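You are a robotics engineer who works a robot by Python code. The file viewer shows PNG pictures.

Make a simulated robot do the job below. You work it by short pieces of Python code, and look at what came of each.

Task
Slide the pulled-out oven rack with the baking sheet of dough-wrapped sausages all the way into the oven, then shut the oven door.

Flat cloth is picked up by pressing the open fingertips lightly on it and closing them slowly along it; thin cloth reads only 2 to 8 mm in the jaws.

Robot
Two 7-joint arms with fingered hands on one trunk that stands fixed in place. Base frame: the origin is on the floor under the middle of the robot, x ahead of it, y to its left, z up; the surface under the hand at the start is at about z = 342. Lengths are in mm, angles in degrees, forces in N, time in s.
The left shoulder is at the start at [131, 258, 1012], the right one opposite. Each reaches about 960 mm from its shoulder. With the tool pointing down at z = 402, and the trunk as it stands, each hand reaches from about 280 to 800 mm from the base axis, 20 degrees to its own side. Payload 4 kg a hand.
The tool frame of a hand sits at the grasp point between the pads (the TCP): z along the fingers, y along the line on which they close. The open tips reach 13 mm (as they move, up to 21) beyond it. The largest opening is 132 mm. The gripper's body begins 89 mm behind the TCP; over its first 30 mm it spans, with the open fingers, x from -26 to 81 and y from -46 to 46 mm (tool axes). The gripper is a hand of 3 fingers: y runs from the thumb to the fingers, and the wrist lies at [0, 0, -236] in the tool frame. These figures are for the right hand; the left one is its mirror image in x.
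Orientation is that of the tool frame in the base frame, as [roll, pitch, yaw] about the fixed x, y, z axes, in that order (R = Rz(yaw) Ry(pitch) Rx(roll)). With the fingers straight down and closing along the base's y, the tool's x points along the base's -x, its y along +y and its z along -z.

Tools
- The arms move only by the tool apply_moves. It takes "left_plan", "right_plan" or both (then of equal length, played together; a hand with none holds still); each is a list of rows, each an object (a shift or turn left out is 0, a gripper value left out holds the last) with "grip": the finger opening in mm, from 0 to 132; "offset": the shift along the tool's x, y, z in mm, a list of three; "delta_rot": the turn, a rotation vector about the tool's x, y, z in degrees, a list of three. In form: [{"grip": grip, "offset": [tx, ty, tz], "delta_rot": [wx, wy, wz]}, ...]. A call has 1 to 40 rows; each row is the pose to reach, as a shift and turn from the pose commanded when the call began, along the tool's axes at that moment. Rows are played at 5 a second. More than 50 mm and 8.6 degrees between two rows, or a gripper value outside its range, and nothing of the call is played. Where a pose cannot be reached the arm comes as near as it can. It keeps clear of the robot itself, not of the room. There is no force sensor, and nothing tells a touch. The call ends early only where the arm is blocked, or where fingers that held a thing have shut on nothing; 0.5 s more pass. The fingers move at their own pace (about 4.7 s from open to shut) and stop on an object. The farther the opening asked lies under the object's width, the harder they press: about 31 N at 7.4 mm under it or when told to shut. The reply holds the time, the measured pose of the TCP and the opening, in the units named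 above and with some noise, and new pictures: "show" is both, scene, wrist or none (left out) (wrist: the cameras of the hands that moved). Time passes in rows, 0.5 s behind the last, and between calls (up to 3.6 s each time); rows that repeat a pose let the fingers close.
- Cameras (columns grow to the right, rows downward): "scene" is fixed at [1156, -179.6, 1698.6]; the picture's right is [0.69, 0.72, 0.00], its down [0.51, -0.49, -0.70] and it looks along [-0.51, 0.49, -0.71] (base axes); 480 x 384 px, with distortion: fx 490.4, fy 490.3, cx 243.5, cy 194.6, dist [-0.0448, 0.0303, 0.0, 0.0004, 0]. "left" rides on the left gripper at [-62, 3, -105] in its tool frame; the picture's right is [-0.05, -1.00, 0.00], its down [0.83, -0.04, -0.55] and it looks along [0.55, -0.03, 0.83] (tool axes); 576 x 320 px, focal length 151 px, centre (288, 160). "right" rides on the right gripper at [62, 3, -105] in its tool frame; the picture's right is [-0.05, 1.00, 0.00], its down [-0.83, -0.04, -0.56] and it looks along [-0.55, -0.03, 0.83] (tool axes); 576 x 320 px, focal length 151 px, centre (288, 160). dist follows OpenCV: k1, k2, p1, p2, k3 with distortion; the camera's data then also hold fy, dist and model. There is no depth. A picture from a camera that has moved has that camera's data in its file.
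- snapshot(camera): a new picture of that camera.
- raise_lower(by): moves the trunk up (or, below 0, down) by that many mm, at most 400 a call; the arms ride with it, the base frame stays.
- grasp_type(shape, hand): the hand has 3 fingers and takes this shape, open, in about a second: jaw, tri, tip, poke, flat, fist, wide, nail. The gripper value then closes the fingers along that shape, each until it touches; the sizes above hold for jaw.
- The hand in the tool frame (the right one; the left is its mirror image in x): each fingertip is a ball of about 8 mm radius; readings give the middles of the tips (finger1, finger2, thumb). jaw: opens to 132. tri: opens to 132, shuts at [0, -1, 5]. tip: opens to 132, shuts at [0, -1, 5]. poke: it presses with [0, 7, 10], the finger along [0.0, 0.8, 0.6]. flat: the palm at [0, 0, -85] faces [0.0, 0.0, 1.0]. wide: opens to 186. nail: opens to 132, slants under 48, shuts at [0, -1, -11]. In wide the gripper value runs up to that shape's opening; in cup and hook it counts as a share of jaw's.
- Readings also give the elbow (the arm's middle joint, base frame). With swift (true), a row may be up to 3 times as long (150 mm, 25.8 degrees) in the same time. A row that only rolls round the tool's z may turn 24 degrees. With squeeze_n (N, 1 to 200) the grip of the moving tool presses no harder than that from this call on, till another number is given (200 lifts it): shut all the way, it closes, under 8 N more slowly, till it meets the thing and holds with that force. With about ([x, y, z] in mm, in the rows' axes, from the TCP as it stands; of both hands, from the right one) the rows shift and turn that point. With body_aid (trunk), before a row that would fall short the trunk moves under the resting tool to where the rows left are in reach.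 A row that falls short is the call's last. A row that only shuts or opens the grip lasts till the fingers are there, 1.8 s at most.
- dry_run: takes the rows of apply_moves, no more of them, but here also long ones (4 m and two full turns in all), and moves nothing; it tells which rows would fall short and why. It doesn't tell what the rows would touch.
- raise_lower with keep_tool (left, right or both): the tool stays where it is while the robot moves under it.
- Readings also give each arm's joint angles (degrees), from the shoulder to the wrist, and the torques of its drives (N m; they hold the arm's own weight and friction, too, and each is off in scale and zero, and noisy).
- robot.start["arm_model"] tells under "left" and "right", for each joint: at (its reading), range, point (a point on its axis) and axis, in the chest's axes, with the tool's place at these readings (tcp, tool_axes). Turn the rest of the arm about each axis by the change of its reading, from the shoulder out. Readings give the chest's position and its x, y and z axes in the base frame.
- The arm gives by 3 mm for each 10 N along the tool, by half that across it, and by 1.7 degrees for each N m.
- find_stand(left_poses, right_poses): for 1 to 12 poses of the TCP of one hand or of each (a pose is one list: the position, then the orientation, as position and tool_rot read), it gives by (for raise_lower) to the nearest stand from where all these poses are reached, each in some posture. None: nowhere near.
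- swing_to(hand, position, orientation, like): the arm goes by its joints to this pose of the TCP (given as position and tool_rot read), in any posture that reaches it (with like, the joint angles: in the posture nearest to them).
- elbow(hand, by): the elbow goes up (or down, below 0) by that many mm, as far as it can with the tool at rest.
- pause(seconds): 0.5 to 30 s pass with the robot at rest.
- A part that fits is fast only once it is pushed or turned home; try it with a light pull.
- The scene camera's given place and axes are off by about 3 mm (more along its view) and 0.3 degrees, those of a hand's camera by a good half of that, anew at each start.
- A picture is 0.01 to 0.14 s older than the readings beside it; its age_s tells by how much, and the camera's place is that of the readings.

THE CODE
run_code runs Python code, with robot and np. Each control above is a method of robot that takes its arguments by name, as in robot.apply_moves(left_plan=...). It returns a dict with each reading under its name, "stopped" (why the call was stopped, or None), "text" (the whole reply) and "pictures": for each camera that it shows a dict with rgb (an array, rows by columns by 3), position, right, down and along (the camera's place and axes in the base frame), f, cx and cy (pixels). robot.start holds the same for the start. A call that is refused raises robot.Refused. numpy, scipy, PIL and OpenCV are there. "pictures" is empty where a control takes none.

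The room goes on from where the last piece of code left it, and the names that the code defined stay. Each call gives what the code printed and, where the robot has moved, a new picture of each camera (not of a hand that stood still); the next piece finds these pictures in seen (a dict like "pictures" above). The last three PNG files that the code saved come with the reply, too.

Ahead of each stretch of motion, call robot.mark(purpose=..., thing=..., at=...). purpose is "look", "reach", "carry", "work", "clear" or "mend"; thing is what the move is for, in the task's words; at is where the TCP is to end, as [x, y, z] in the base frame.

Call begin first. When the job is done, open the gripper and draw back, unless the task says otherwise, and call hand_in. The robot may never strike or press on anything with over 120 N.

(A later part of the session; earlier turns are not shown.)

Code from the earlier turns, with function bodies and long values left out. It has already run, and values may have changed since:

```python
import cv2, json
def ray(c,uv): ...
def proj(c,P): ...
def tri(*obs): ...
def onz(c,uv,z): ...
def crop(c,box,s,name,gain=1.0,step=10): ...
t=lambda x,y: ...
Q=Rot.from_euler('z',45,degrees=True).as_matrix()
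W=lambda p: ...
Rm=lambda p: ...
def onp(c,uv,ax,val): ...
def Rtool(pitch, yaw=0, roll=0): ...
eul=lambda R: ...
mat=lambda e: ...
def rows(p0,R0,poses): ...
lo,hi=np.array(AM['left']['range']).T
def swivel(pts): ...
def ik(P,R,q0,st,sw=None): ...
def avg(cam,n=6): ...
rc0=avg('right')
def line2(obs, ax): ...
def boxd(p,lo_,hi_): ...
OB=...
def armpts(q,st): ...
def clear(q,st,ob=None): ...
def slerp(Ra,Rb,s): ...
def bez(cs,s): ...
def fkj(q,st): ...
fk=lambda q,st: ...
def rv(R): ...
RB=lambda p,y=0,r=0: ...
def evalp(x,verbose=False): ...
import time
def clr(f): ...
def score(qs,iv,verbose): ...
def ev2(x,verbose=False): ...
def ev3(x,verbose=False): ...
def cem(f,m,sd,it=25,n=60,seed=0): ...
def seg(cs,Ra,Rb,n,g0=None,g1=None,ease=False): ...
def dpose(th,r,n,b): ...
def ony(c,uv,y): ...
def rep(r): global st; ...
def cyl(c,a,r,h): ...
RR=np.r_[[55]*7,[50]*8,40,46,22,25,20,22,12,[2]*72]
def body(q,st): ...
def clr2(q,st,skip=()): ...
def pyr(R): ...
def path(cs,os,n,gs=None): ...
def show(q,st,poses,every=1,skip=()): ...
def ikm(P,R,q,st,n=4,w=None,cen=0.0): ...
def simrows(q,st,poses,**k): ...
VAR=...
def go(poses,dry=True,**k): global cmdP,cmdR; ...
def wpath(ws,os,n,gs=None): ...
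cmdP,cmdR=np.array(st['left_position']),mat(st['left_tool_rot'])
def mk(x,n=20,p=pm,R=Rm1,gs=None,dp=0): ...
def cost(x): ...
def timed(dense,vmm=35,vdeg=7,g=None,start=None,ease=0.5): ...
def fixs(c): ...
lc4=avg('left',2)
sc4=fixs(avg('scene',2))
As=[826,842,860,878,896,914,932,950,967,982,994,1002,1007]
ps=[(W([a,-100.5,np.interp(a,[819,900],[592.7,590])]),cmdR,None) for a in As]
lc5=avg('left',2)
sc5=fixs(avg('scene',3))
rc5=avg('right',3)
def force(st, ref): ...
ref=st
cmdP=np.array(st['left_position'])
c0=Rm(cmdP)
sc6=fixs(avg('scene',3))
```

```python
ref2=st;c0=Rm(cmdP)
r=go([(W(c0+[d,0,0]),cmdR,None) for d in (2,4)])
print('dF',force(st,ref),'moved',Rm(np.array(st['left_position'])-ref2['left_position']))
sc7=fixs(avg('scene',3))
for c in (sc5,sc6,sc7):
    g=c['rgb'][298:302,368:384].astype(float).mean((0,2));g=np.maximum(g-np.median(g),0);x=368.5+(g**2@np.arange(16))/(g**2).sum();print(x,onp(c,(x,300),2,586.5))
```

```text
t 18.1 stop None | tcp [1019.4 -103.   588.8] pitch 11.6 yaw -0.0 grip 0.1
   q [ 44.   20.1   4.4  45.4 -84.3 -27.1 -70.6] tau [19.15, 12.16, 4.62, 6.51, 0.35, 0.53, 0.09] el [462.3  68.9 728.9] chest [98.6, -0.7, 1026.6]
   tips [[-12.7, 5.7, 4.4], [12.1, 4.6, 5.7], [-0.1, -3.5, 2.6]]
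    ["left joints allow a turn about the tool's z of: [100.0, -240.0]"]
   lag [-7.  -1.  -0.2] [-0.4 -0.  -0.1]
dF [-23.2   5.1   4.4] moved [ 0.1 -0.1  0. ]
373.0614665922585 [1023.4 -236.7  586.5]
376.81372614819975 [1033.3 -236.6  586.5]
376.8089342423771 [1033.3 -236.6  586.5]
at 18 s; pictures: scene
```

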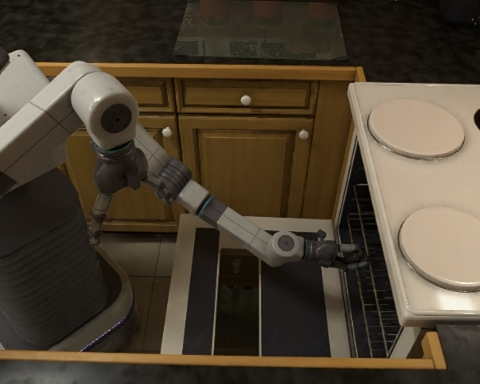

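```python
for k in ('rack','tray'):OB.pop(k,None)
OB['counterR']=([-500,-1200,0],[1500,-510,915]);OB['door']=([441,-475,295],[1000,280,343]);OB['ovenfloor']=([1000,-475,0],[1600,280,460]);OB['stove']=([970,-480,870],[1600,285,925]);OB['top']=([1010,-480,802],[1600,285,925])
OLO=np.array([v[0] for v in OB.values()],float);OHI=np.array([v[1] for v in OB.values()],float);NM=list(OB)+['trunk','chest']
HG=np.array([985.,319.]);DR=542;DI=23;DT=45   # hinge (a,z), length, inner face offset, thickness
def todoor(P,th):
    c,s=np.cos(np.radians(th)),np.sin(np.radians(th));da=P[...,0]-HG[0];dz=P[...,2]-HG[1]
    return np.stack([-da*c+dz*s,P[...,1],da*s+dz*c],-1)
def fromdoor(r,b,n,th):
    c,s=np.cos(np.radians(th)),np.sin(np.radians(th));return np.array([HG[0]-r*c+n*s,b,HG[1]+r*s+n*c])
arm=np.r_[0:17,22:94]
def clr2(q,st,skip=(),th=0):
    Pb=body(q,st);P=Pb@Q
    d=(np.linalg.norm(np.maximum(np.maximum(OLO[:,None]-P,P-OHI[:,None]),0),axis=-1)-RR).min(1)
    D=todoor(P,th)
    d[NM.index('door')]=min((boxd(D,[0,-475,DI-DT],[DR,280,DI])-RR)[arm].min(),(boxd(D,[DR-90,-475,DI-DT-65],[DR-35,280,DI])-RR)[arm].min())+20
    tr=(boxd(Pb,[-100,-96,0],[165,96,790])-50-RR)[3:].min()+25
    Pc=(Pb-st['chest position'])@np.array(st['chest axes']).T
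    ch=(boxd(Pc,[-70,-120,-200],[90,120,60])-50-RR)[3:].min()+25
    d=np.r_[d,tr,ch]
    for k in skip:d[NM.index(k)]=999
    return d.min(),NM[d.argmin()]
FT=np.array([0,74,5.])
def lift(th,b,o,ins,n=None):
    R=RB(*o);return (W(fromdoor(DR-ins,b,DI-DT-8 if n is None else n,th))-R@FT,R,None)
q1=np.array(st['left_joint angles']);pm,Rm1,_=fk(q1,st)
def plan(x,n1=16,p=pm,R=Rm1,dp=0):
    b=x[12];o0=np.array([x[13],x[14],0]);Ru=RB(*o0)
    Pu=Rm(W([413,b,272])-Ru@FT)
    A=path([Rm(p),Rm(p)+[-200,0,0],x[0:3],Pu+[x[3],x[4],x[5]],Pu],[pyr(R),pyr(R),x[6:9]+[dp,0,0],x[9:12]+[dp,0,0],o0],n1)
    ths=np.linspace(0,90,13)
    B=[lift(th,b,bez([o0,x[15:18]+[dp,0,0],x[18:21]+[dp,0,0],[x[21],x[22],0]],th/90),25) for th in ths]
    return A,B,ths
def cost(x,verbose=False):
    tot=[]
    for v in VAR[:1]+VAR[3:]:
        A,B,ths=plan(x,dp=v['dp']);sr=simrows(q1,st,A+B,n=3,**v['k']);qs=np.array([q1]+[a for a,_ in sr])
        cl=[clr2(q,st,(),th) for q,th in zip(qs[1:],np.r_[np.zeros(len(A)),ths])];c=np.array([a for a,_ in cl])
        lim=np.minimum(qs-lo,hi-qs).min(1)
        tot.append(4*np.maximum(0,45-c).sum()+10*max(b for _,b in sr)+8*np.maximum(0,12-lim).sum()+0.02*(np.diff(qs,axis=0)**2).sum()+10*max(0,32-qs[:,3].min()))
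        if verbose:
            if len(tot)==1:
                for (P,R,_),q,cc in zip(A+B,qs[1:],cl):
                    pts=fk(q,st)[2];print(Rm(P).round(),pyr(R).round(),q.round(),'el',Rm(pts[3]).round(),'wr',Rm(pts[5]).round(),cc[1],round(cc[0]))
            print(tot[-1],c.min(),lim.min(),qs[-1])
    ps=[(pm,Rm1,0)]+A+B
    tips=np.array([Rm(P+R@FT) for P,R,_ in A]);tcl=boxd(tips,*OB['door'])-8
    L=sum(np.linalg.norm(a[0]-b[0]) for a,b in zip(ps,ps[1:]));An=sum(np.degrees(np.linalg.norm(rv(a[1].T@b[1]))) for a,b in zip(ps,ps[1:]))
    O=np.array([pyr(R) for _,R,_ in B])
    return 0.5*tot[0]+0.5*np.mean(tot)+L+2*An+20*np.maximum(0,19-tcl).sum()+25*max(0,x[13]-18)+3*np.maximum(0,np.abs(O[:,1])-10).sum()+3*np.maximum(0,np.abs(O[:,2])-4).sum()+10*max(0,x[21]-40)+10*max(0,25-x[21])
t0=time.time()
x0=[620,-280,560,-20,-20,160, 25,-20,10, 25,-15,5, -220,18,-10, 30,-10,0, 35,-5,0, 30,0]
bd=cem(cost,x0,[50,50,40,15,30,30, 10,10,10, 10,10,10, 25,3,6, 12,8,5, 12,8,5, 5,5],it=30,n=50);print(bd,time.time()-t0);cost(bd[1],True)
```

```text
(np.float64(3063.7243732357506), array([ 451.9, -455.5,  437.5,  -15.3,    0.9,  143.6,   -0.3,  -34.2,   23. ,   56.9,  -71.6,   -3.5, -161.8,   18.2,  -56.9,   53.1,  -18.7,    1.8,   40.9,
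         11.7,   -4.9,   32.4,    6.1])) 100.45200562477112
[ 964. -109.  593.] [11. -1.  0.] [ 35.  15.   7.  59. -81. -29. -79.] el [414.  79. 703.] wr [ 732. -106.  639.] ovenfloor 57
[ 906. -127.  584.] [11. -3.  2.] [ 27.  11.   6.  69. -81. -31. -82.] el [369.  93. 686.] wr [ 674. -116.  629.] chest 88
[ 845. -152.  572.] [11. -6.  3.] [ 21.   9.   3.  76. -84. -33. -82.] el [329. 107. 678.] wr [ 614. -127.  616.] chest 79
[ 783. -180.  557.] [ 11. -11.   5.] [ 15.   7.  -1.  80. -88. -33. -82.] el [296. 122. 675.] wr [ 555. -137.  602.] chest 73
[ 723. -207.  541.] [ 12. -16.   6.] [ 10.   6.  -5.  84. -91. -33. -81.] el [269. 138. 676.] wr [ 501. -143.  590.] chest 70
[ 666. -230.  525.] [ 14. -22.   7.] [  6.   6. -10.  86. -94. -32. -80.] el [249. 154. 680.] wr [ 453. -144.  581.] chest 69
[ 613. -247.  509.] [ 16. -28.   8.] [  2.   6. -13.  88. -95. -30. -80.] el [235. 169. 685.] wr [ 412. -140.  574.] chest 69
[ 566. -258.  494.] [ 19. -34.   8.] [ -1.   7. -16.  90. -95. -27. -82.] el [224. 185. 691.] wr [ 381. -132.  570.] trunk 65
[ 525. -261.  479.] [ 22. -40.   7.] [ -4.   8. -18.  92. -94. -23. -84.] el [215. 201. 697.] wr [ 358. -119.  568.] trunk 55
[ 491. -257.  466.] [ 25. -46.   6.] [ -7.   9. -19.  93. -92. -19. -87.] el [208. 217. 705.] wr [ 343. -103.  566.] trunk 51
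[ 464. -247.  452.] [ 28. -51.   5.] [-10.  11. -20.  95. -90. -15. -89.] el [205. 233. 713.] wr [333. -84. 563.] trunk 50
[ 444. -232.  437.] [ 30. -55.   3.] [-12.  14. -21.  95. -91. -12. -85.] el [213. 252. 721.] wr [328. -64. 556.] trunk 56
[ 430. -214.  420.] [ 31. -58.   2.] [-12.  21. -23.  94. -99. -13. -71.] el [242. 272. 728.] wr [324. -41. 542.] cabL 45
[ 423. -196.  400.] [ 30. -60.   0.] [  -8.   29.  -30.   90. -107.  -19.  -54.] el [288. 284. 735.] wr [320. -19. 518.] cabL 42
[ 421. -183.  376.] [ 26. -59.  -0.] [  -3.   32.  -38.   82. -116.  -29.  -38.] el [320. 276. 733.] wr [313.   1. 478.] knob3 32
[ 423. -177.  344.] [ 18. -57.   0.] [   4.   29.  -44.   68. -125.  -42.  -25.] el [325. 241. 713.] wr [301.  11. 418.] trunk 40
[ 478. -177.  361.] [ 18. -57.   0.] [   6.   34.  -43.   71. -123.  -39.  -22.] el [355. 249. 724.] wr [356.  11. 435.] door 34
[ 487. -183.  425.] [ 26. -48.   0.] [  -9.   26.  -25.   91. -100.  -26.  -57.] el [276. 281. 732.] wr [344. -26. 529.] cabL 41
[ 505. -184.  489.] [ 32. -39.   0.] [ -17.    9.  -17.  107.  -65.  -26. -106.] el [175. 252. 731.] wr [348. -58. 614.] door 53
[ 530. -182.  552.] [ 36. -30.   0.] [ -14.    8.  -20.  119.  -48.  -44. -123.] el [176. 236. 722.] wr [366. -86. 692.] door 58
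[ 562. -178.  612.] [ 39. -22.  -0.] [  -8.    5.  -20.  127.  -42.  -61. -131.] el [187. 201. 703.] wr [ 393. -108.  762.] door 63
[ 600. -173.  669.] [ 41. -15.  -1.] [   2.    1.  -18.  131.  -38.  -75. -136.] el [212. 148. 684.] wr [ 428. -126.  824.] chest 56
[ 643. -167.  722.] [42. -9. -1.] [  14.   -1.  -13.  130.  -37.  -86. -141.] el [253.  90. 673.] wr [ 469. -140.  879.] trunk 49
[ 692. -163.  770.] [41. -4. -2.] [  26.   -1.   -9.  126.  -36.  -94. -143.] el [305.  39. 678.] wr [ 514. -151.  926.] chest 53
[ 744. -159.  811.] [40.  1. -2.] [  37.    0.   -4.  120.  -35.  -97. -145.] el [359.   2. 695.] wr [ 564. -161.  964.] chest 63
[ 801. -156.  846.] [39.  4. -2.] [  47.    3.   -1.  111.  -33.  -97. -145.] el [408. -20. 719.] wr [ 617. -169.  994.] rhand 66
[ 862. -156.  873.] [37.  6. -2.] [  55.    7.    2.  101.  -32.  -93. -145.] el [451. -31. 747.] wr [ 674. -175. 1014.] stove 53
[ 925. -156.  891.] [35.  7. -1.] [  62.   11.    2.   90.  -29.  -87. -144.] el [487. -35. 778.] wr [ 732. -179. 1025.] stove 16
[ 990. -158.  901.] [32.  6.  0.] [  68.   15.    2.   77.  -27.  -79. -143.] el [519. -34. 811.] wr [ 792. -179. 1028.] stove 15
686.4109464572582 14.737089517605902 13.262247878766857 [  68.3   14.7    2.    76.8  -26.9  -78.8 -143.5]
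650.1206797295122 14.737111563651403 13.13096382570086 [  68.    16.2    0.4   77.1  -25.3  -79.4 -142.3]
707.7381318734344 14.737098343221462 11.884903402885499 [  67.2   27.7  -12.4   79.4  -13.   -83.1 -132.5]
at 18 s; pictures: none, as the robot has not moved
```

```python
for b,pt,yw in ((-200,20,0),(-240,20,-15),(-260,20,-30),(-220,20,-30)):
    Ru=RB(pt,yw);Pu=W([413,b,272])-Ru@FT;print('b',b,'pitch',pt,'yaw',yw,Rm(Pu))
    for sw in (60,80,100,120,140):
        q,e=ik(Pu,Ru,np.array([20,20,-60,60,-100,-70,-20.]),st,sw);pts=fk(q,st)[2]
        ths=np.linspace(0,90,19);B=[lift(th,b,bez([[pt,yw,0],[55,yw,0],[45,0,0],[32,0,0]],th/90),25) for th in ths]
        sr=simrows(q,st,B);cl=[clr2(a,st,('stove','top'),th) for (a,_),th in zip(sr,ths)];qs=np.array([a for a,_ in sr])
        back=path([Rm(Pu),Rm(Pu)+[0,0,200],[620,b-40,560],Rm(pm)+[-200,0,0],Rm(pm)],[[pt,yw,0],[35,yw-10,0],[25,-20,0],pyr(Rm1),pyr(Rm1)],24)
        sb=simrows(q,st,back)
        print('  ',sw,q.round(),round(e),Rm(pts[3]).round(),clr2(q,st)[1],round(clr2(q,st)[0]),'| lift',min(cl)[1],round(min(cl)[0]),'err',round(max(e for _,e in sr)),'lim',np.minimum(qs-lo,hi-qs).min().round(),qs[-1].round(),'| start sw',round(swivel(fk(sb[-1][0],st)[2])),round(max(e for _,e in sb)))
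```

```text
b -200 pitch 20 yaw 0 [ 433.6 -200.   343.2]
   60 [ 20.   3. -63.  47. -63. -87. -42.] 0 [270.  74. 673.] trunk -17 | lift trunk 24 err 0 lim 7.0 [  70.   32.  -21.   79.   -5.  -80. -130.] | start sw 70 0
   80 [ 30.   7. -85.  50. -41. -95. -37.] 0 [316.  58. 676.] trunk 7 | lift trunk 49 err 0 lim 5.0 [  76.   45.  -41.   82.   10.  -80. -117.] | start sw 90 0
   100 [  40.    8. -106.   53.  -20. -101.  -29.] 0 [354.  30. 687.] trunk 28 | lift rhand 47 err 0 lim 7.0 [  89.   54.  -63.   84.   21.  -77. -106.] | start sw 110 0
   120 [  50.    5. -126.   57.    0. -105.  -21.] 0 [381.  -9. 705.] trunk 32 | lift rhand 43 err 0 lim 8.0 [107.  58. -89.  85.  30. -73. -96.] | start sw 130 0
   140 [  59.    0. -142.   61.   19. -105.  -11.] 0 [392. -54. 727.] trunk 32 | lift rhand 40 err 0 lim 5.0 [ 128.   57. -119.   87.   39.  -67.  -87.] | start sw 146 5
b -240 pitch 20 yaw -15 [ 432.9 -245.3  343.2]
   60 [ 19.   4. -58.  48. -78. -75. -45.] 0 [270.  87. 673.] trunk -15 | lift rhand 24 err 0 lim 12.0 [  73.   21.  -16.   71.  -15.  -78. -134.] | start sw 61 0
   80 [ 28.   8. -81.  50. -56. -84. -42.] 0 [318.  71. 676.] trunk 8 | lift rhand 26 err 0 lim 8.0 [  78.   36.  -38.   74.    3.  -80. -120.] | start sw 82 0
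   100 [  39.   10. -103.   53.  -35.  -91.  -36.] 0 [359.  42. 687.] trunk 26 | lift rhand 25 err 0 lim 11.0 [  88.   46.  -59.   77.   17.  -78. -108.] | start sw 102 0
   120 [  49.    8. -124.   56.  -15.  -96.  -28.] 0 [387.   2. 704.] trunk 31 | lift rhand 15 err 0 lim 16.0 [104.  51. -85.  79.  28. -74. -98.] | start sw 122 0
   140 [  58.    2. -142.   60.    4.  -99.  -19.] 0 [399. -44. 725.] trunk 30 | lift rhand 12 err 0 lim 5.0 [ 123.   51. -113.   81.   39.  -68.  -88.] | start sw 144 0
b -260 pitch 20 yaw -30 [ 430.8 -270.3  343.2]
   60 [ 15.   7. -50.  53. -94. -59. -46.] 0 [271. 117. 674.] trunk -8 | lift rhand 17 err 0 lim 18.0 [  75.   13.   -8.   66.  -24.  -75. -138.] | start sw 48 0
   80 [ 24.  13. -73.  54. -73. -69. -45.] 0 [325. 103. 677.] trunk 12 | lift rhand 17 err 0 lim 11.0 [  78.   29.  -31.   69.   -4.  -79. -124.] | start sw 72 0
   100 [ 36.  15. -96.  55. -53. -79. -41.] 0 [370.  74. 687.] trunk 26 | lift rhand 17 err 0 lim 14.0 [  86.   40.  -54.   73.   12.  -79. -111.] | start sw 93 0
   120 [  47.   13. -118.   58.  -34.  -86.  -34.] 0 [404.  32. 703.] trunk 29 | lift rhand 9 err 0 lim 17.0 [ 100.   47.  -78.   75.   25.  -75. -101.] | start sw 113 0
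   140 [  57.    8. -139.   61.  -15.  -91.  -26.] 0 [420. -18. 724.] trunk 30 | lift rhand 5 err 0 lim 8.0 [ 118.   49. -107.   77.   38.  -70.  -90.] | start sw 134 0
b -220 pitch 20 yaw -30 [ 430.8 -230.3  343.2]
   60 [   9.   10.  -44.   58. -100.  -57.  -45.] 0 [261. 154. 679.] trunk -15 | lift rhand 29 err 0 lim 17.0 [  71.   15.   -4.   73.  -22.  -76. -142.] | start sw 45 0
   80 [ 19.  17. -67.  58. -79. -68. -45.] 0 [320. 141. 680.] trunk -1 | lift rhand 42 err 0 lim 11.0 [  73.   33.  -27.   76.   -3.  -80. -126.] | start sw 68 0
   100 [ 31.  20. -91.  60. -59. -78. -41.] 0 [371. 112. 688.] trunk 1 | lift rhand 48 err 0 lim 14.0 [  81.   45.  -49.   79.   12.  -79. -113.] | start sw 89 0
   120 [  44.   19. -115.   62.  -40.  -87.  -35.] 0 [410.  68. 702.] trunk 2 | lift rhand 44 err 0 lim 12.0 [  96.   53.  -74.   81.   24.  -76. -102.] | start sw 110 0
   140 [  55.   14. -136.   65.  -21.  -93.  -26.] 0 [431.  13. 720.] trunk 3 | lift rhand 38 err 0 lim 11.0 [ 117.   55. -103.   83.   35.  -70.  -92.] | start sw 131 0
at 18 s; pictures: none, as the robot has not moved
```

```python
def maxb(wr):
    s=np.array([275,90,1012.]);d=wr-s;L=np.linalg.norm(d);al=np.arccos((341**2+L*L-375**2)/(2*341*L));return 90+341*np.sin(np.arcsin(d[1]/L)+al)
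def toUnder(b,pt,yw,n,mid=(30,-10,0),zt=272):
    Ru=RB(pt,yw);Pu=Rm(W([413,b,zt])-Ru@FT);c=Rm(cmdP)
    return path([c,c+[-200,0,0],[620,b-30,570],Pu+[-25,-10,170],Pu],[pyr(cmdR),pyr(cmdR),mid,mid,[pt,yw,0]],n)
for b,pt,yw,mid in ((-200,20,0,(30,-5,0)),(-220,20,0,(30,-5,0)),(-220,20,0,(40,0,30)),(-240,20,-10,(35,-15,0)),(-220,28,0,(40,0,0))):
    A=toUnder(b,pt,yw,22,mid);ths=np.linspace(0,90,16)
    B=[lift(th,b,bez([[pt,yw,0],[45,yw,0],[32,0,0],[30,0,0]],th/90),25) for th in ths]
    print(b,pt,yw,mid,'maxb',round(max(maxb(Rm(P-236*R[:,2])) for P,R,_ in A+B)),robot.dry_run(left_plan=rows(cmdP,cmdR,A+B))['text'].split('\n')[0])
```

```text
-200 20 0 (30, -5, 0) maxb 209 every row is in reach
-220 20 0 (30, -5, 0) maxb 203 every row is in reach
-220 20 0 (40, 0, 30) maxb 200 every row is in reach
-240 20 -10 (35, -15, 0) maxb 209 every row is in reach
-220 28 0 (40, 0, 0) maxb 200 every row is in reach
at 18 s; pictures: scene
```

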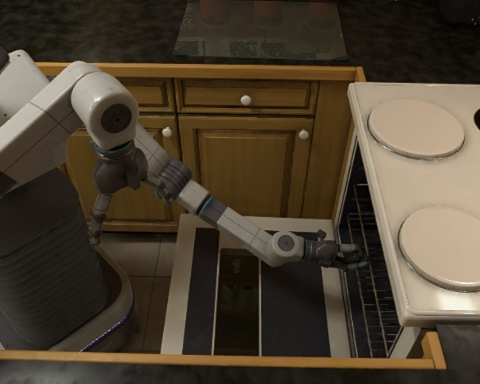

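```python
for b in (-100,-140,-170): print(b,robot.dry_run(left_plan=rows(cmdP,cmdR,toUnder(b,20,0,22,(30,-5,0))))['text'].split('\n')[0])
res=[]
for mp in (10,25,40,55):
  for my in (-30,-15,0):
    for mr in (-30,0,30,60):
        A=toUnder(-225,20,-5,20,(mp,my,mr),285);sr=simrows(q1,st,A)
        cl=[clr2(q,st) for q,_ in sr];res.append((round(min(cl)[0]),min(cl)[1],mp,my,mr,round(swivel(fk(sr[-1][0],st)[2])),round(max(e for _,e in sr))))
res.sort(reverse=True);print(*res[:8],*res[-2:],sep='\n')
show(q1,st,toUnder(-225,20,-5,20,(25,-10,0),285),2)
```

```text
-100 left hand would fall short: row 18, 19, 20, 21, 22 (row 18: the arm would meet the robot's body; short by 8.0 mm and 0.0 degrees; no clear posture reaches the last pose from here; it does with the tool turned by [-21.0, 21.0, 0.0] degrees about the base axes; with body_aid the robot looks for a place from which the rows are in reach)
-140 left hand would fall short: row 21, 22 (row 21: the arm would meet the robot's body; short by 18.0 mm and 1.0 degrees; no clear posture reaches the last pose from here; it does with the tool turned by [-5.0, 10.0, 10.0] degrees about the base axes; with body_aid the robot looks for a place from which the rows are in reach)
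-170 left hand would fall short: row 22 (row 22: the arm would meet the robot's body; short by 31.0 mm and 2.0 degrees; no clear posture reaches the last pose from here; it does with the tool turned by [-11.0, 11.0, 0.0] degrees about the base axes; with body_aid the robot looks for a place from which the rows are in reach)
(-57, 'trunk', 55, -30, 60, 28, 0)
(-59, 'trunk', 40, -30, 60, 28, 0)
(-62, 'trunk', 25, -30, 60, 26, 0)
(-63, 'trunk', 55, -30, 30, 25, 0)
(-64, 'trunk', 10, 0, 60, 25, 0)
(-64, 'trunk', 10, 0, 30, 23, 0)
(-65, 'trunk', 55, -15, 60, 28, 0)
(-65, 'trunk', 40, -30, 30, 24, 0)
(-75, 'trunk', 25, -30, -30, 16, 0)
(-75, 'trunk', 10, -15, -30, 18, 0)
1 [ 986. -104.  589.] [12. -0.  0.] [ 39.  17.   7.  53. -81. -28. -77.] 0.0 el [434.  72. 713.] sw 27 wr [ 755. -103.  639.] ovenfloor 42
3 [ 906. -119.  586.] [13. -1.  0.] [ 28.   9.   9.  71. -75. -32. -89.] 0.0 el [360.  82. 684.] sw 23 wr [ 676. -114.  641.] chest 83
5 [ 825. -141.  581.] [15. -3.  0.] [ 19.   2.   6.  83. -74. -36. -95.] 0.0 el [295.  88. 673.] sw 21 wr [ 597. -131.  644.] chest 63
7 [ 745. -166.  573.] [18. -4.  0.] [ 12.  -4.   2.  91. -77. -39. -97.] 0.0 el [238.  94. 674.] sw 18 wr [ 521. -149.  644.] chest 44
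9 [ 669. -190.  560.] [20. -6.  0.] [  5.  -8.  -4.  95. -82. -42. -95.] 0.0 el [191. 101. 683.] sw 15 wr [ 448. -167.  640.] trunk 16
11 [ 598. -210.  542.] [21. -7.  0.] [ -1. -11. -10.  95. -89. -45. -90.] 0.0 el [155. 110. 694.] sw 13 wr [ 379. -183.  628.] trunk -7
13 [ 535. -224.  517.] [22. -8.  0.] [ -5. -12. -15.  92. -95. -49. -83.] 0.0 el [135. 118. 703.] sw 11 wr [ 318. -194.  608.] trunk -32
15 [ 483. -231.  485.] [23. -8.  0.] [  -6.  -12.  -19.   86. -101.  -53.  -74.] 0.0 el [128. 121. 707.] sw 11 wr [ 267. -201.  576.] trunk -59
17 [ 447. -232.  443.] [22. -7.  0.] [  -4.  -12.  -21.   76. -105.  -58.  -64.] 0.0 el [134. 115. 703.] sw 13 wr [ 230. -204.  532.] trunk -74
19 [ 432. -229.  388.] [21. -6.  0.] [   2.  -12.  -21.   61. -109.  -63.  -53.] 0.0 el [157.  91. 693.] sw 17 wr [ 212. -206.  473.] trunk -69
20 [ 434. -227.  356.] [20. -5.  0.] [   7.  -12.  -21.   50. -110.  -66.  -46.] 0.0 el [177.  69. 687.] sw 21 wr [ 212. -207.  437.] trunk -61
at 18 s; pictures: scene
```

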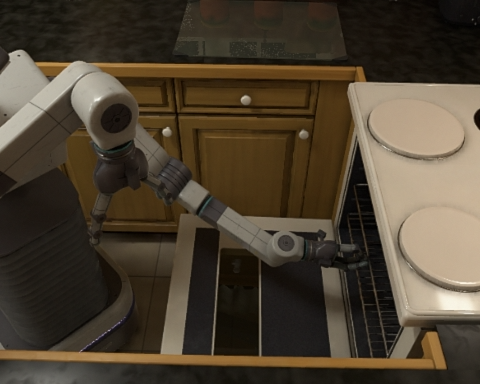

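```python
ps=timed(toUnder(-225,20,-5,120,(25,-8,0),290),vmm=27);n=len(ps)
ps=[(P,R,None if i<2 else float(min(132,14+(i-2)*5.5))) for i,(P,R,_) in enumerate(ps)];print(n,ps[-1][2])
print(min(boxd(Rm(P+R@FT),*OB['door'])-8 for P,R,_ in ps))
robot.mark(purpose='reach',thing='oven door',at=ps[-1][0].tolist())
r=go(ps)
lc8=avg('left',4);sc8=fixs(avg('scene',3));crop(lc8,(100,0,460,300),3,'a.png',1.9,20);crop(sc8,(60,150,420,370),3,'b.png',1.6,20)
```

```text
28 132.0
20.442925306655727
t 24.5 stop None | tcp [ 434.4 -229.5  359.5] pitch 19.6 yaw -4.9 grip 132.1
   q [ 25.1   6.1 -73.3  52.4 -56.4 -90.1 -44.1] tau [4.81, -4.99, 1.59, 5.92, -0.78, -0.51, 0.01] el [298.4  74.7 672.8] chest [99.8, 1.0, 1025.6]
   tips [[-11.7, 74.0, 4.5], [12.7, 74.1, 4.8], [0.3, -74.6, 3.9]]
    ["left joints allow a turn about the tool's z of: [130.0, -10.0]"]
   lag [ 0.8 -2.7 -1.7] [-0.4  0.1 -0.1]
at 24 s; pictures: scene, left, a.png, b.png
```

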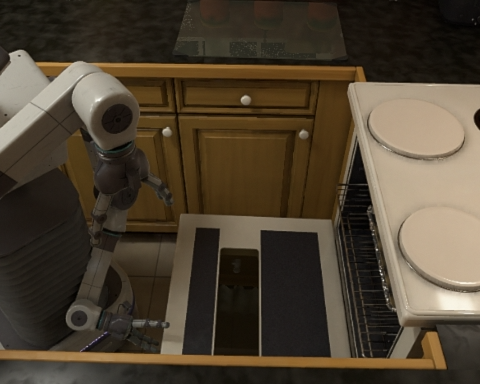

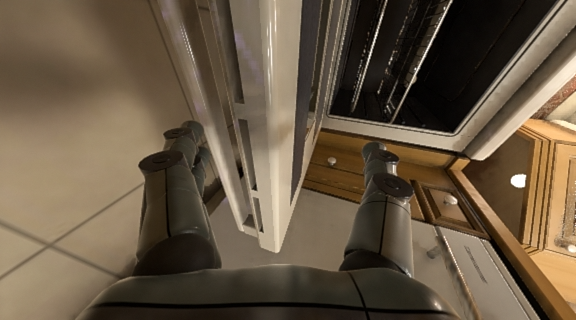

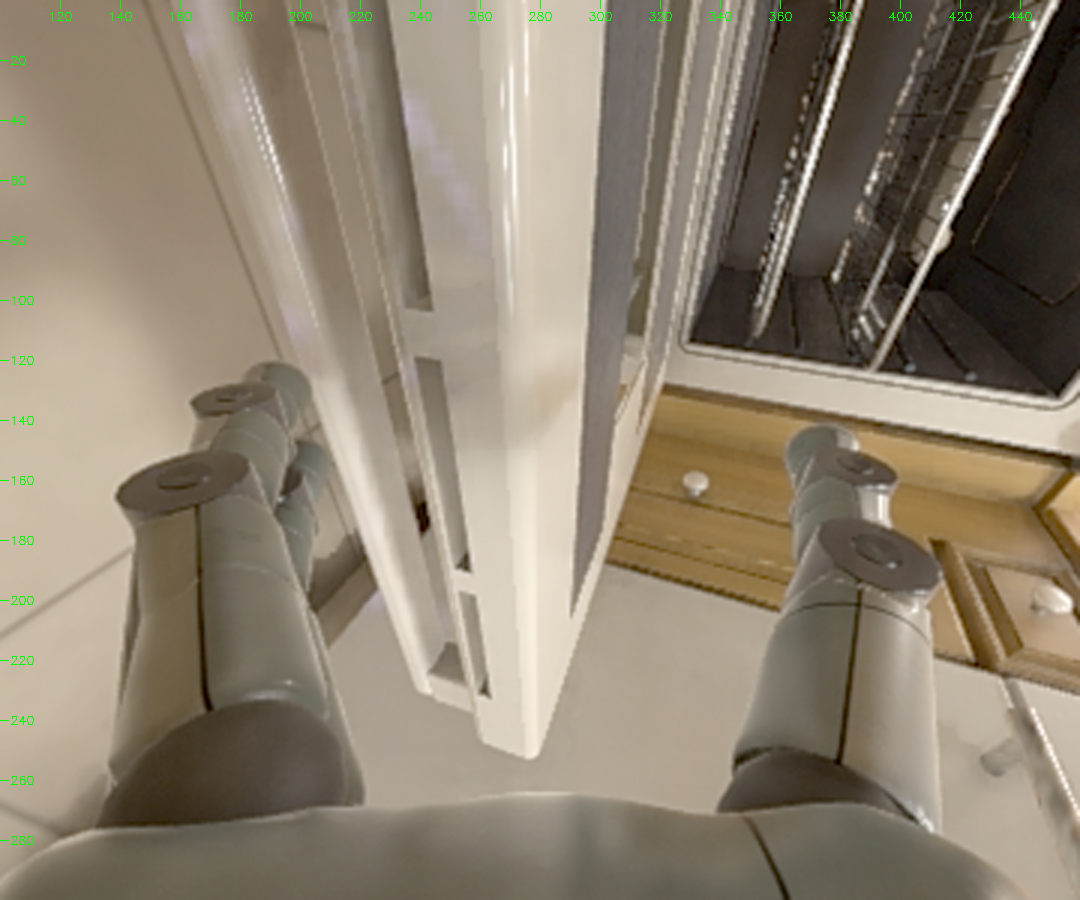

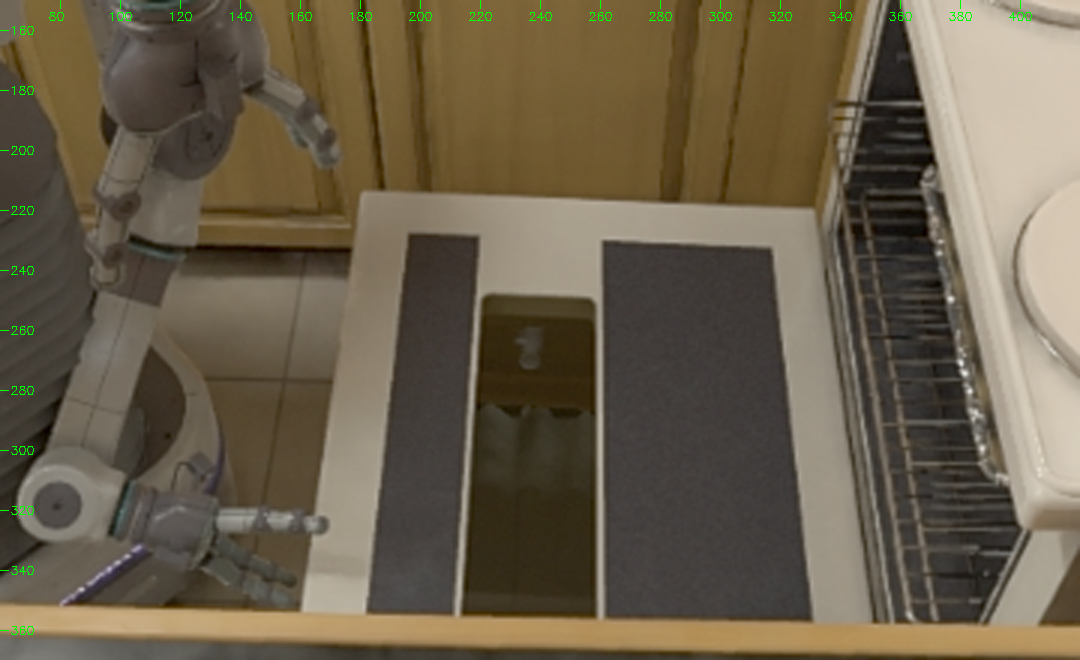

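```python
sc9=fixs(avg('scene',5))
def bar_a(c):
    # brightness along the line of a front bar at each place a
    g=c['rgb'].astype(np.float32);g=g[...,0]-0.6*g[...,2];As=np.arange(940,1045,0.5);v=[]
    for a in As:
        uv=np.array([proj(c,W([a,b,586.5])) for b in np.r_[-370:-150:6,-20:170:6]],np.float32)-0.5
        f=lambda dx:cv2.remap(g,uv[None,:,0]+dx,uv[None,:,1],cv2.INTER_LINEAR)
        v.append(np.median(f(0)-0.5*(f(2)+f(-2))))
    return As[np.argmax(v)]
print([bar_a(c) for c in (sc5,sc7,sc8,fixs(seen['scene']),sc9)])
crop(sc9,(300,160,420,370),5,'b.png',1.6)
print('cam',Rm(lc8['position']))
print('edge top',line2([(sc9,(163.5,325)),(lc8,(272,120))],1),line2([(rc0,(290,62)),(lc8,(272,120))],1))
print('corner',Rm(tri((rc0,(266.5,87.5)),(lc8,(278,252)))[0]))
for n_,uv in dict(top=(278,252),low=(260,246),post_top=(257,237),h_low=(240,229),post_in=(245,222),post_far=(251,214)).items():print(n_,onp(lc8,uv,1,-475),onp(lc8,uv,1,-455),onp(lc8,uv,1,-435))
print('lower edge',onp(lc8,(234,120),0,441),onp(lc8,(222,62),0,441),'strip',onp(lc8,(295,120),0,505))
for a in (460,470,480,490):print(a,'handle',onp(lc8,(197,120),0,a),onp(lc8,(220,120),0,a))
crop(lc8,(200,170,310,265),10,'a.png',1.0)
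```

```text
[np.float64(1022.5), np.float64(1033.0), np.float64(974.0), np.float64(974.0), np.float64(974.0)]
cam [ 341.5 -158.6  391.6]
edge top (array([436.3, 346. ]), array([0., 0.])) (array([457.2, 335.9]), array([ 0., -0.]))
corner [ 445.1 -474.   341.4]
top [ 448.2 -475.   341. ] [ 441.5 -455.   344.2] [ 434.7 -435.   347.4]
low [ 445.8 -475.   303.8] [ 439.2 -455.   309.4] [ 432.6 -435.   314.9]
post_top [ 459.  -475.   289.9] [ 451.5 -455.   296.3] [ 444.1 -435.   302.7]
h_low [ 461.1 -475.   248. ] [ 453.5 -455.   257.1] [ 446.  -435.   266.2]
post_in [ 478.4 -475.   249.2] [ 469.8 -455.   258.2] [ 461.1 -435.   267.2]
post_far [ 500.2 -475.   251.3] [ 490.2 -455.   260.2] [ 480.2 -435.   269.1]
lower edge [ 441.  -212.6  308. ] [ 441. -171.  308.] strip [ 505.  -232.1  343.1]
460 handle [ 460.  -231.7  240.5] [ 460.  -226.   273.9]
470 handle [ 470.  -237.9  227.8] [ 470.  -231.7  264. ]
480 handle [ 480.  -244.1  215.1] [ 480.  -237.4  254.1]
490 handle [ 490.  -250.2  202.3] [ 490.  -243.1  244.2]
at 24 s; pictures: b.png, a.png
```

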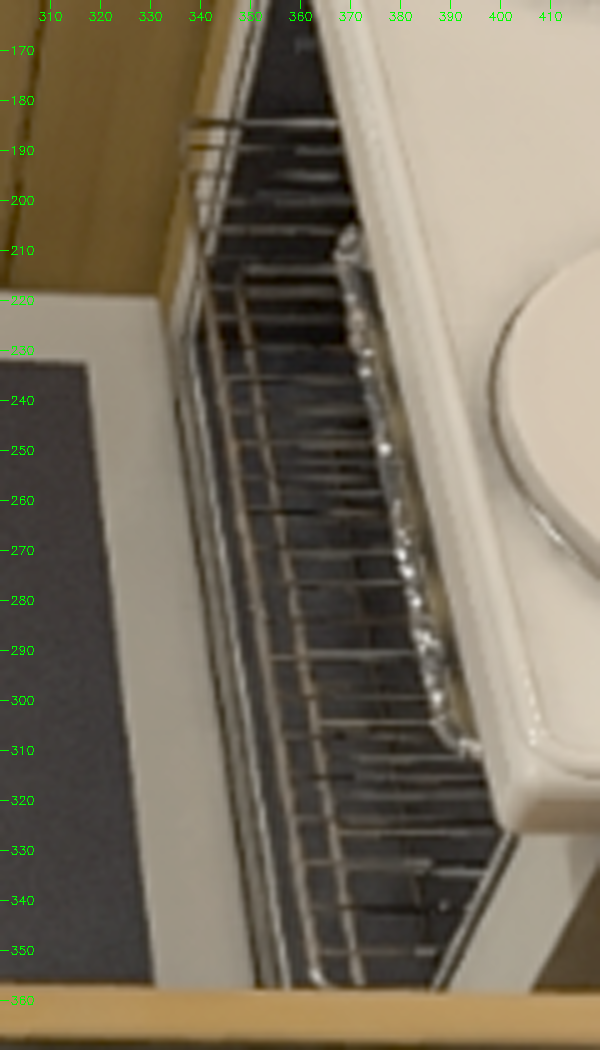

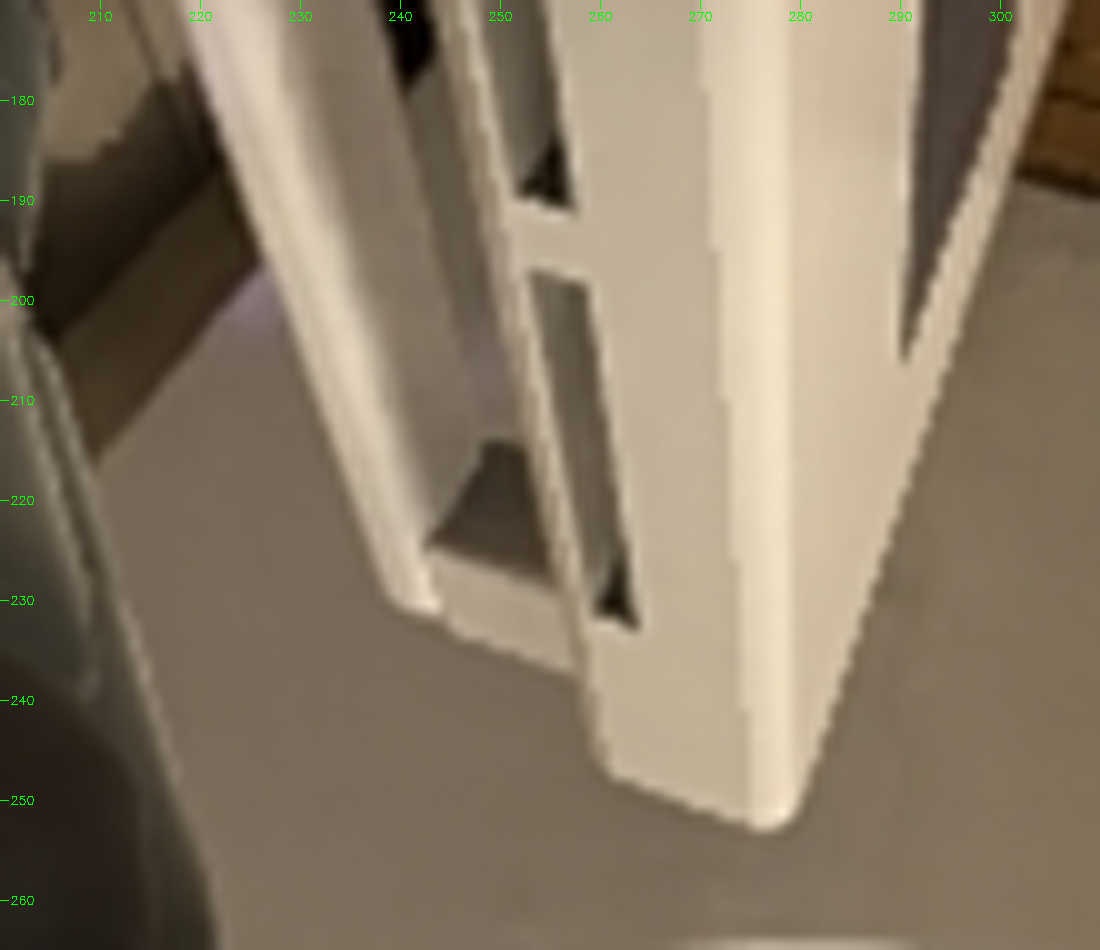

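```python
TH=np.array([0,-74.6,3.9])
def tipsW(st):
    R=mat(st['left_tool_rot']);return np.array([Rm(np.array(st['left_position'])+R@np.array(t_)) for t_ in st['left_fingertips']])
Rk=RB(20,-5);Pk=Rm(W([950,-126,585.5])-Rk@TH);cmdP=np.array(st['left_position']);c=Rm(cmdP)
ps=timed(path([c,c+[-5,0,150],[600,-215,520],Pk],[pyr(cmdR),[20,-5,0]],100),vmm=36)
print(len(ps),min(boxd(Rm(P+R@FT),*OB['door'])-8 for P,R,_ in ps))
show(np.array(st['left_joint angles']),st,ps+[(W(Pk+[80,0,0]),Rk,None)],3)
print(robot.dry_run(left_plan=rows(cmdP,cmdR,ps+[(W(Pk+[80,0,0]),Rk,None)]))['text'])
robot.mark(purpose='mend',thing='oven rack',at=W(Pk+[72,0,0]).tolist())
r=go(ps);print(tipsW(st))
lc9=avg('left',2);crop(lc9,(300,60,460,220),6,'a.png',1.6);print(proj(lc9,W([974,-126,586.5])),proj(lc9,W([974,-90,586.5])))
```

```text
18 12.679985064270397
1 [ 435. -229.  377.] [20. -5.  0.] [ 25.   8. -73.  57. -56. -91. -47.] 0.0 el [306.  83. 673.] sw 68 wr [ 213. -210.  457.] trunk 2
4 [ 481. -223.  463.] [20. -5.  0.] [ 24.  19. -69.  81. -55. -95. -60.] 0.0 el [352. 132. 683.] sw 69 wr [ 260. -204.  544.] trunk 39
7 [ 574. -207.  500.] [20. -5.  0.] [ 26.  29. -64.  90. -50. -89. -65.] 0.0 el [403. 163. 705.] sw 75 wr [ 353. -188.  581.] knob3 111
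10 [ 673. -187.  513.] [20. -5.  0.] [ 29.  37. -59.  90. -44. -81. -65.] 0.0 el [444. 182. 731.] sw 81 wr [ 452. -167.  593.] knob3 90
13 [ 773. -163.  517.] [20. -5.  0.] [ 33.  43. -55.  84. -39. -70. -63.] 0.0 el [475. 189. 755.] sw 85 wr [ 552. -144.  597.] knob3 89
16 [ 872. -137.  517.] [20. -5.  0.] [ 39.  45. -54.  72. -37. -57. -61.] 0.0 el [499. 180. 772.] sw 85 wr [ 650. -118.  598.] knob3 110
19 [1001. -123.  517.] [20. -5.  0.] [ 54.  38. -56.  39. -42. -35. -54.] 0.0 el [526. 104. 782.] sw 78 wr [ 780. -104.  598.] ovenfloor 2
every row is in reach
left fingertips at the last pose, as now bent (base frame): [[770.0, 620.0, 446.0], [785.0, 602.0, 446.0], [815.0, 643.0, 587.0]]
t 28.6 stop None | tcp [ 922.6 -120.1  516.9] pitch 19.7 yaw -5.0 grip 132.1
   q [ 41.4  45.4 -52.1  65.  -37.4 -50.  -60.1] tau [13.14, 10.76, 7.79, 3.97, -0.44, -0.51, -0.01] el [509.7 175.9 776. ] chest [100.5, 2.5, 1024.9]
   tips [[-11.7, 74.0, 4.5], [12.7, 74.1, 4.8], [0.3, -74.6, 3.9]]
    ["left joints allow a turn about the tool's z of: [130.0, -260.0]"]
   lag [1.6 3.3 0.2] [-0.3 -0.  -0.1]
[[ 902.9 -106.8  445.7]
 [ 901.1 -131.1  445.5]
 [ 951.3 -122.8  585.8]]
[372.7 143.8] [389.1 106.3]
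at 29 s; pictures: scene, left, a.png
```

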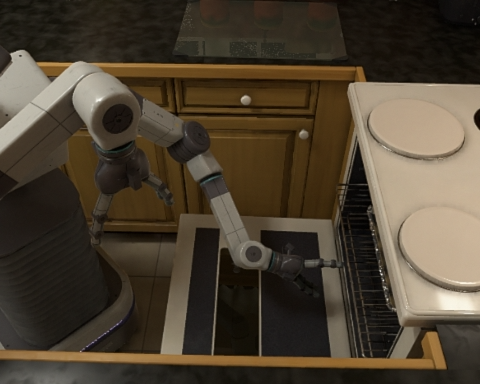

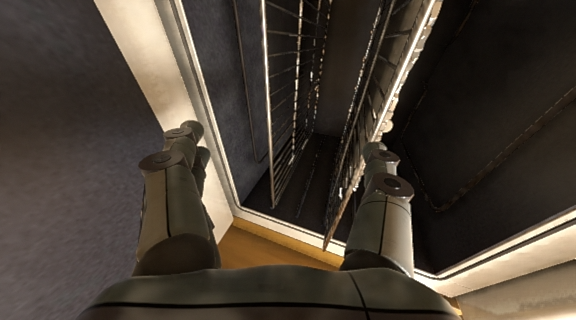

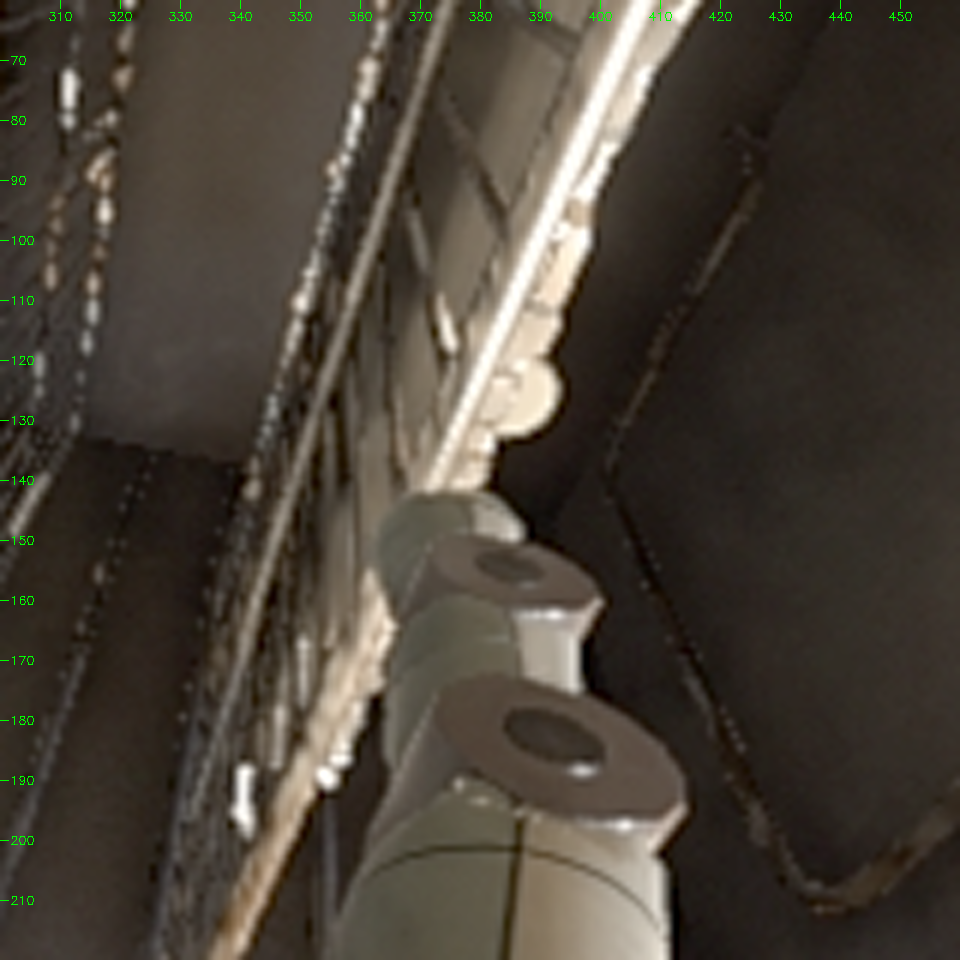

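```python
cmdP=np.array(st['left_position']);c=Rm(cmdP);ref=st
r=go([(W(c+[d,0,0]),cmdR,None) for d in (6,13,23,35,47,57,64,69,73,76)]);print(tipsW(st),force(st,ref))
s_=fixs(avg('scene',3));print('bar',bar_a(s_));crop(s_,(280,180,420,370),5,'b.png',1.6)
```

```text
t 30.9 stop None | tcp [ 994.8 -118.4  517.4] pitch 19.4 yaw -4.9 grip 132.1
   q [ 51.3  39.9 -53.9  44.7 -42.  -37.8 -55.3] tau [17.95, 11.95, 8.01, 1.38, 0.02, -0.85, 0.17] el [525.5 123.4 779.7] chest [100.5, 2.2, 1024.9]
   tips [[-11.7, 74.0, 4.5], [12.7, 74.1, 4.8], [-0.1, -74.4, 5.6]]
    ["left joints allow a turn about the tool's z of: [130.0, -240.0]"]
   lag [-3.7  1.7  0.5] [-0.6  0.1  0.1]
[[ 975.6 -104.9  446.1]
 [ 973.7 -129.3  445.9]
 [1024.7 -121.   585.7]] [-21.4   6.6   8.6]
bar 1033.5
at 31 s; pictures: scene, left, b.png
```

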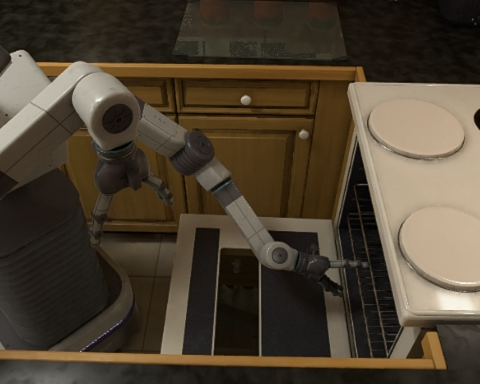

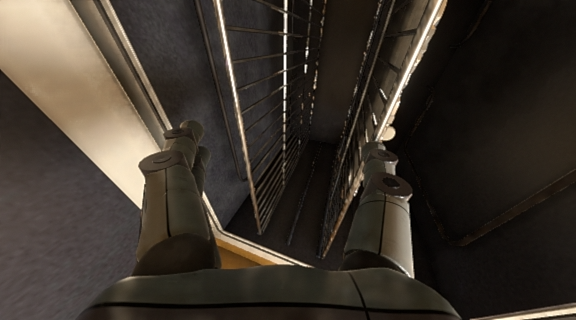

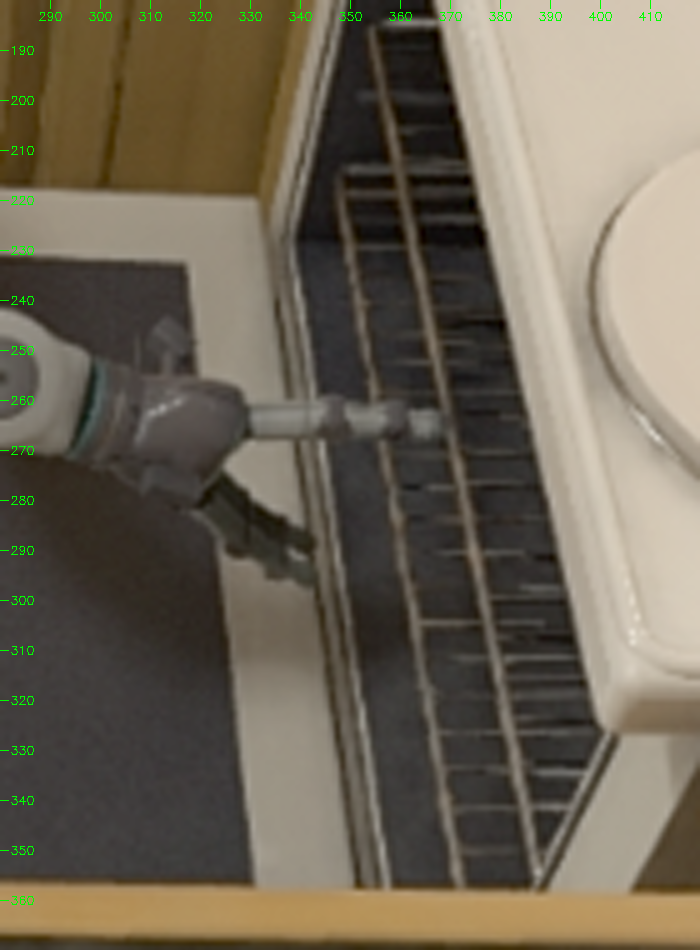

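```python
c=Rm(cmdP)
robot.mark(purpose='clear',thing='oven rack',at=W(c+[-110,0,0]).tolist())
r=go([(W(c+[-d,0,0]),cmdR,None) for d in (3,7,16,36,64,92,110)])
s_=fixs(avg('scene',3));print('bar',bar_a(s_))
cmdP=np.array(st['left_position']);c=Rm(cmdP)
Ru=RB(18,-3);Pu=Rm(W([422,-228,290])-Ru@FT)
ps=timed(path([c,[600,-215,520],Pu+[-25,-5,170],Pu+[-14,0,50],Pu],[pyr(cmdR),[22,-5,0],[18,-3,0]],100),vmm=32)
print(len(ps),min(boxd(Rm(P+R@FT),*OB['door'])-8 for P,R,_ in ps))
show(np.array(st['left_joint angles']),st,ps,3)
print(robot.dry_run(left_plan=rows(cmdP,cmdR,ps))['text'])
```

```text
t 32.7 stop None | tcp [ 887.2 -118.   515.8] pitch 19.8 yaw -4.8 grip 132.0
   q [ 38.   47.2 -52.8  71.7 -37.1 -55.  -59.8] tau [12.99, 9.57, 7.74, 3.9, -0.69, -0.31, 0.12] el [502.5 195.  778.4] chest [100.3, 2.4, 1024.7]
   tips [[-11.7, 74.0, 4.5], [12.7, 74.1, 4.8], [-0.9, -75.0, 3.3]]
    ["left joints allow a turn about the tool's z of: [130.0, -260.0]"]
   lag [-1.4  2.1 -1.1] [-0.2  0.2  0. ]
bar 1033.5
19 11.646882704388513
1 [ 872. -123.  516.] [20. -5. -0.] [ 37.  47. -53.  73. -37. -56. -60.] 0.0 el [500. 192. 774.] sw 86 wr [ 651. -103.  597.] knob3 100
4 [ 783. -151.  517.] [20. -5. -0.] [ 32.  45. -54.  84. -38. -68. -63.] 0.0 el [479. 198. 759.] sw 85 wr [ 562. -132.  599.] knob3 82
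7 [ 693. -176.  517.] [21. -5. -0.] [ 29.  40. -57.  91. -42. -79. -65.] 0.0 el [453. 192. 738.] sw 82 wr [ 473. -157.  600.] knob3 82
10 [ 603. -199.  512.] [21. -5. -0.] [ 26.  33. -62.  93. -48. -88. -66.] 0.0 el [418. 175. 713.] sw 77 wr [ 382. -180.  596.] knob3 96
13 [ 513. -217.  494.] [21. -5.  0.] [ 24.  24. -67.  89. -53. -95. -65.] 0.0 el [375. 149. 690.] sw 70 wr [ 292. -199.  578.] trunk 65
16 [ 442. -228.  438.] [20. -4.  0.] [ 23.  14. -71.  73. -57. -96. -56.] 0.0 el [326. 111. 674.] sw 66 wr [ 220. -213.  518.] trunk 12
19 [ 440. -229.  362.] [18. -3.  0.] [ 26.   4. -73.  49. -56. -91. -43.] 0.0 el [297.  62. 672.] sw 68 wr [ 216. -217.  435.] trunk 3
every row is in reach
left fingertips at the last pose, as now bent (base frame): [[457.0, 145.0, 289.0], [473.0, 127.0, 289.0], [497.0, 166.0, 431.0]]
at 33 s; pictures: scene, left
```

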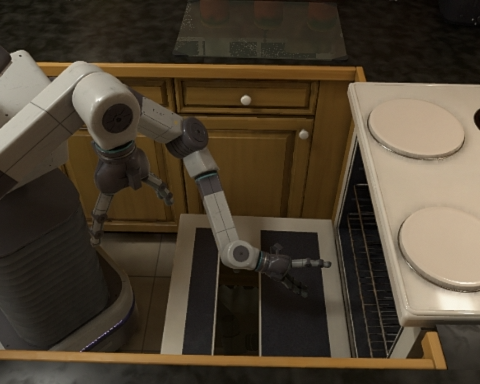

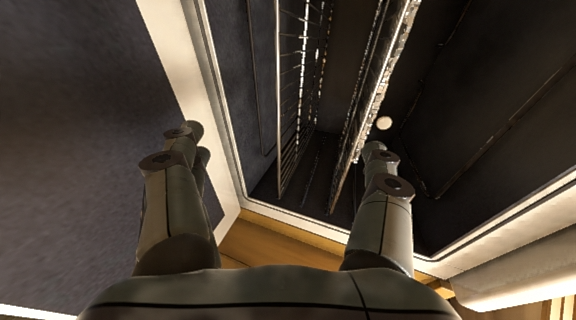

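```python
tcp=lambda tip,R:Rm(W(tip)-R@FT)
Ru=RB(18,-3);Pa=tcp([413,-228,322],Ru)
A=path([c,[600,-215,520],Pa+[-18,-5,170],Pa],[pyr(cmdR),[22,-5,0],[18,-3,0]],100)
ps=timed(A,vmm=32)
ps+=[(W(tcp([a,-228,z],Ru)),Ru,None) for a,z in ((415,306),(421,294),(431,287),(443,283),(455,281),(463,280),(467,280))]
print(len(ps),[round(float(boxd(Rm(P+R@FT),[443,-475,305],[1000,280,342])-8)) for P,R,_ in ps])
robot.mark(purpose='reach',thing='oven door',at=ps[-1][0].tolist())
r=go(ps);print(tipsW(st))
lc10=avg('left',3);crop(lc10,(100,40,400,280),4,'a.png',1.3,20);print('bar',bar_a(fixs(avg('scene',3))))
```

```text
26 [95, 96, 97, 98, 99, 100, 101, 102, 103, 103, 102, 99, 94, 86, 71, 51, 32, 23, 22, 20, 17, 14, 14, 16, 17, 17]
t 38.3 stop None | tcp [ 485.9 -233.7  351.2] pitch 17.9 yaw -2.8 grip 132.0
   q [ 28.4   5.3 -70.7  46.3 -56.  -86.9 -42.3] tau [8.41, -2.24, 3.31, 5.33, -0.94, -1.18, 0.0] el [314.   53.3 676.8] chest [100.6, -0.3, 1024.6]
   tips [[-12.1, 75.5, 4.9], [12.7, 75.2, 5.2], [-0.9, -75.0, 3.3]]
    ["left joints allow a turn about the tool's z of: [130.0, -210.0]"]
   lag [ 0.8 -4.8 -0.7] [-0.1  0.2 -0.1]
[[ 467.9 -220.8  277.8]
 [ 467.1 -245.6  278.1]
 [ 512.1 -234.   421.6]]
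bar 1033.0
at 38 s; pictures: scene, left, a.png
```

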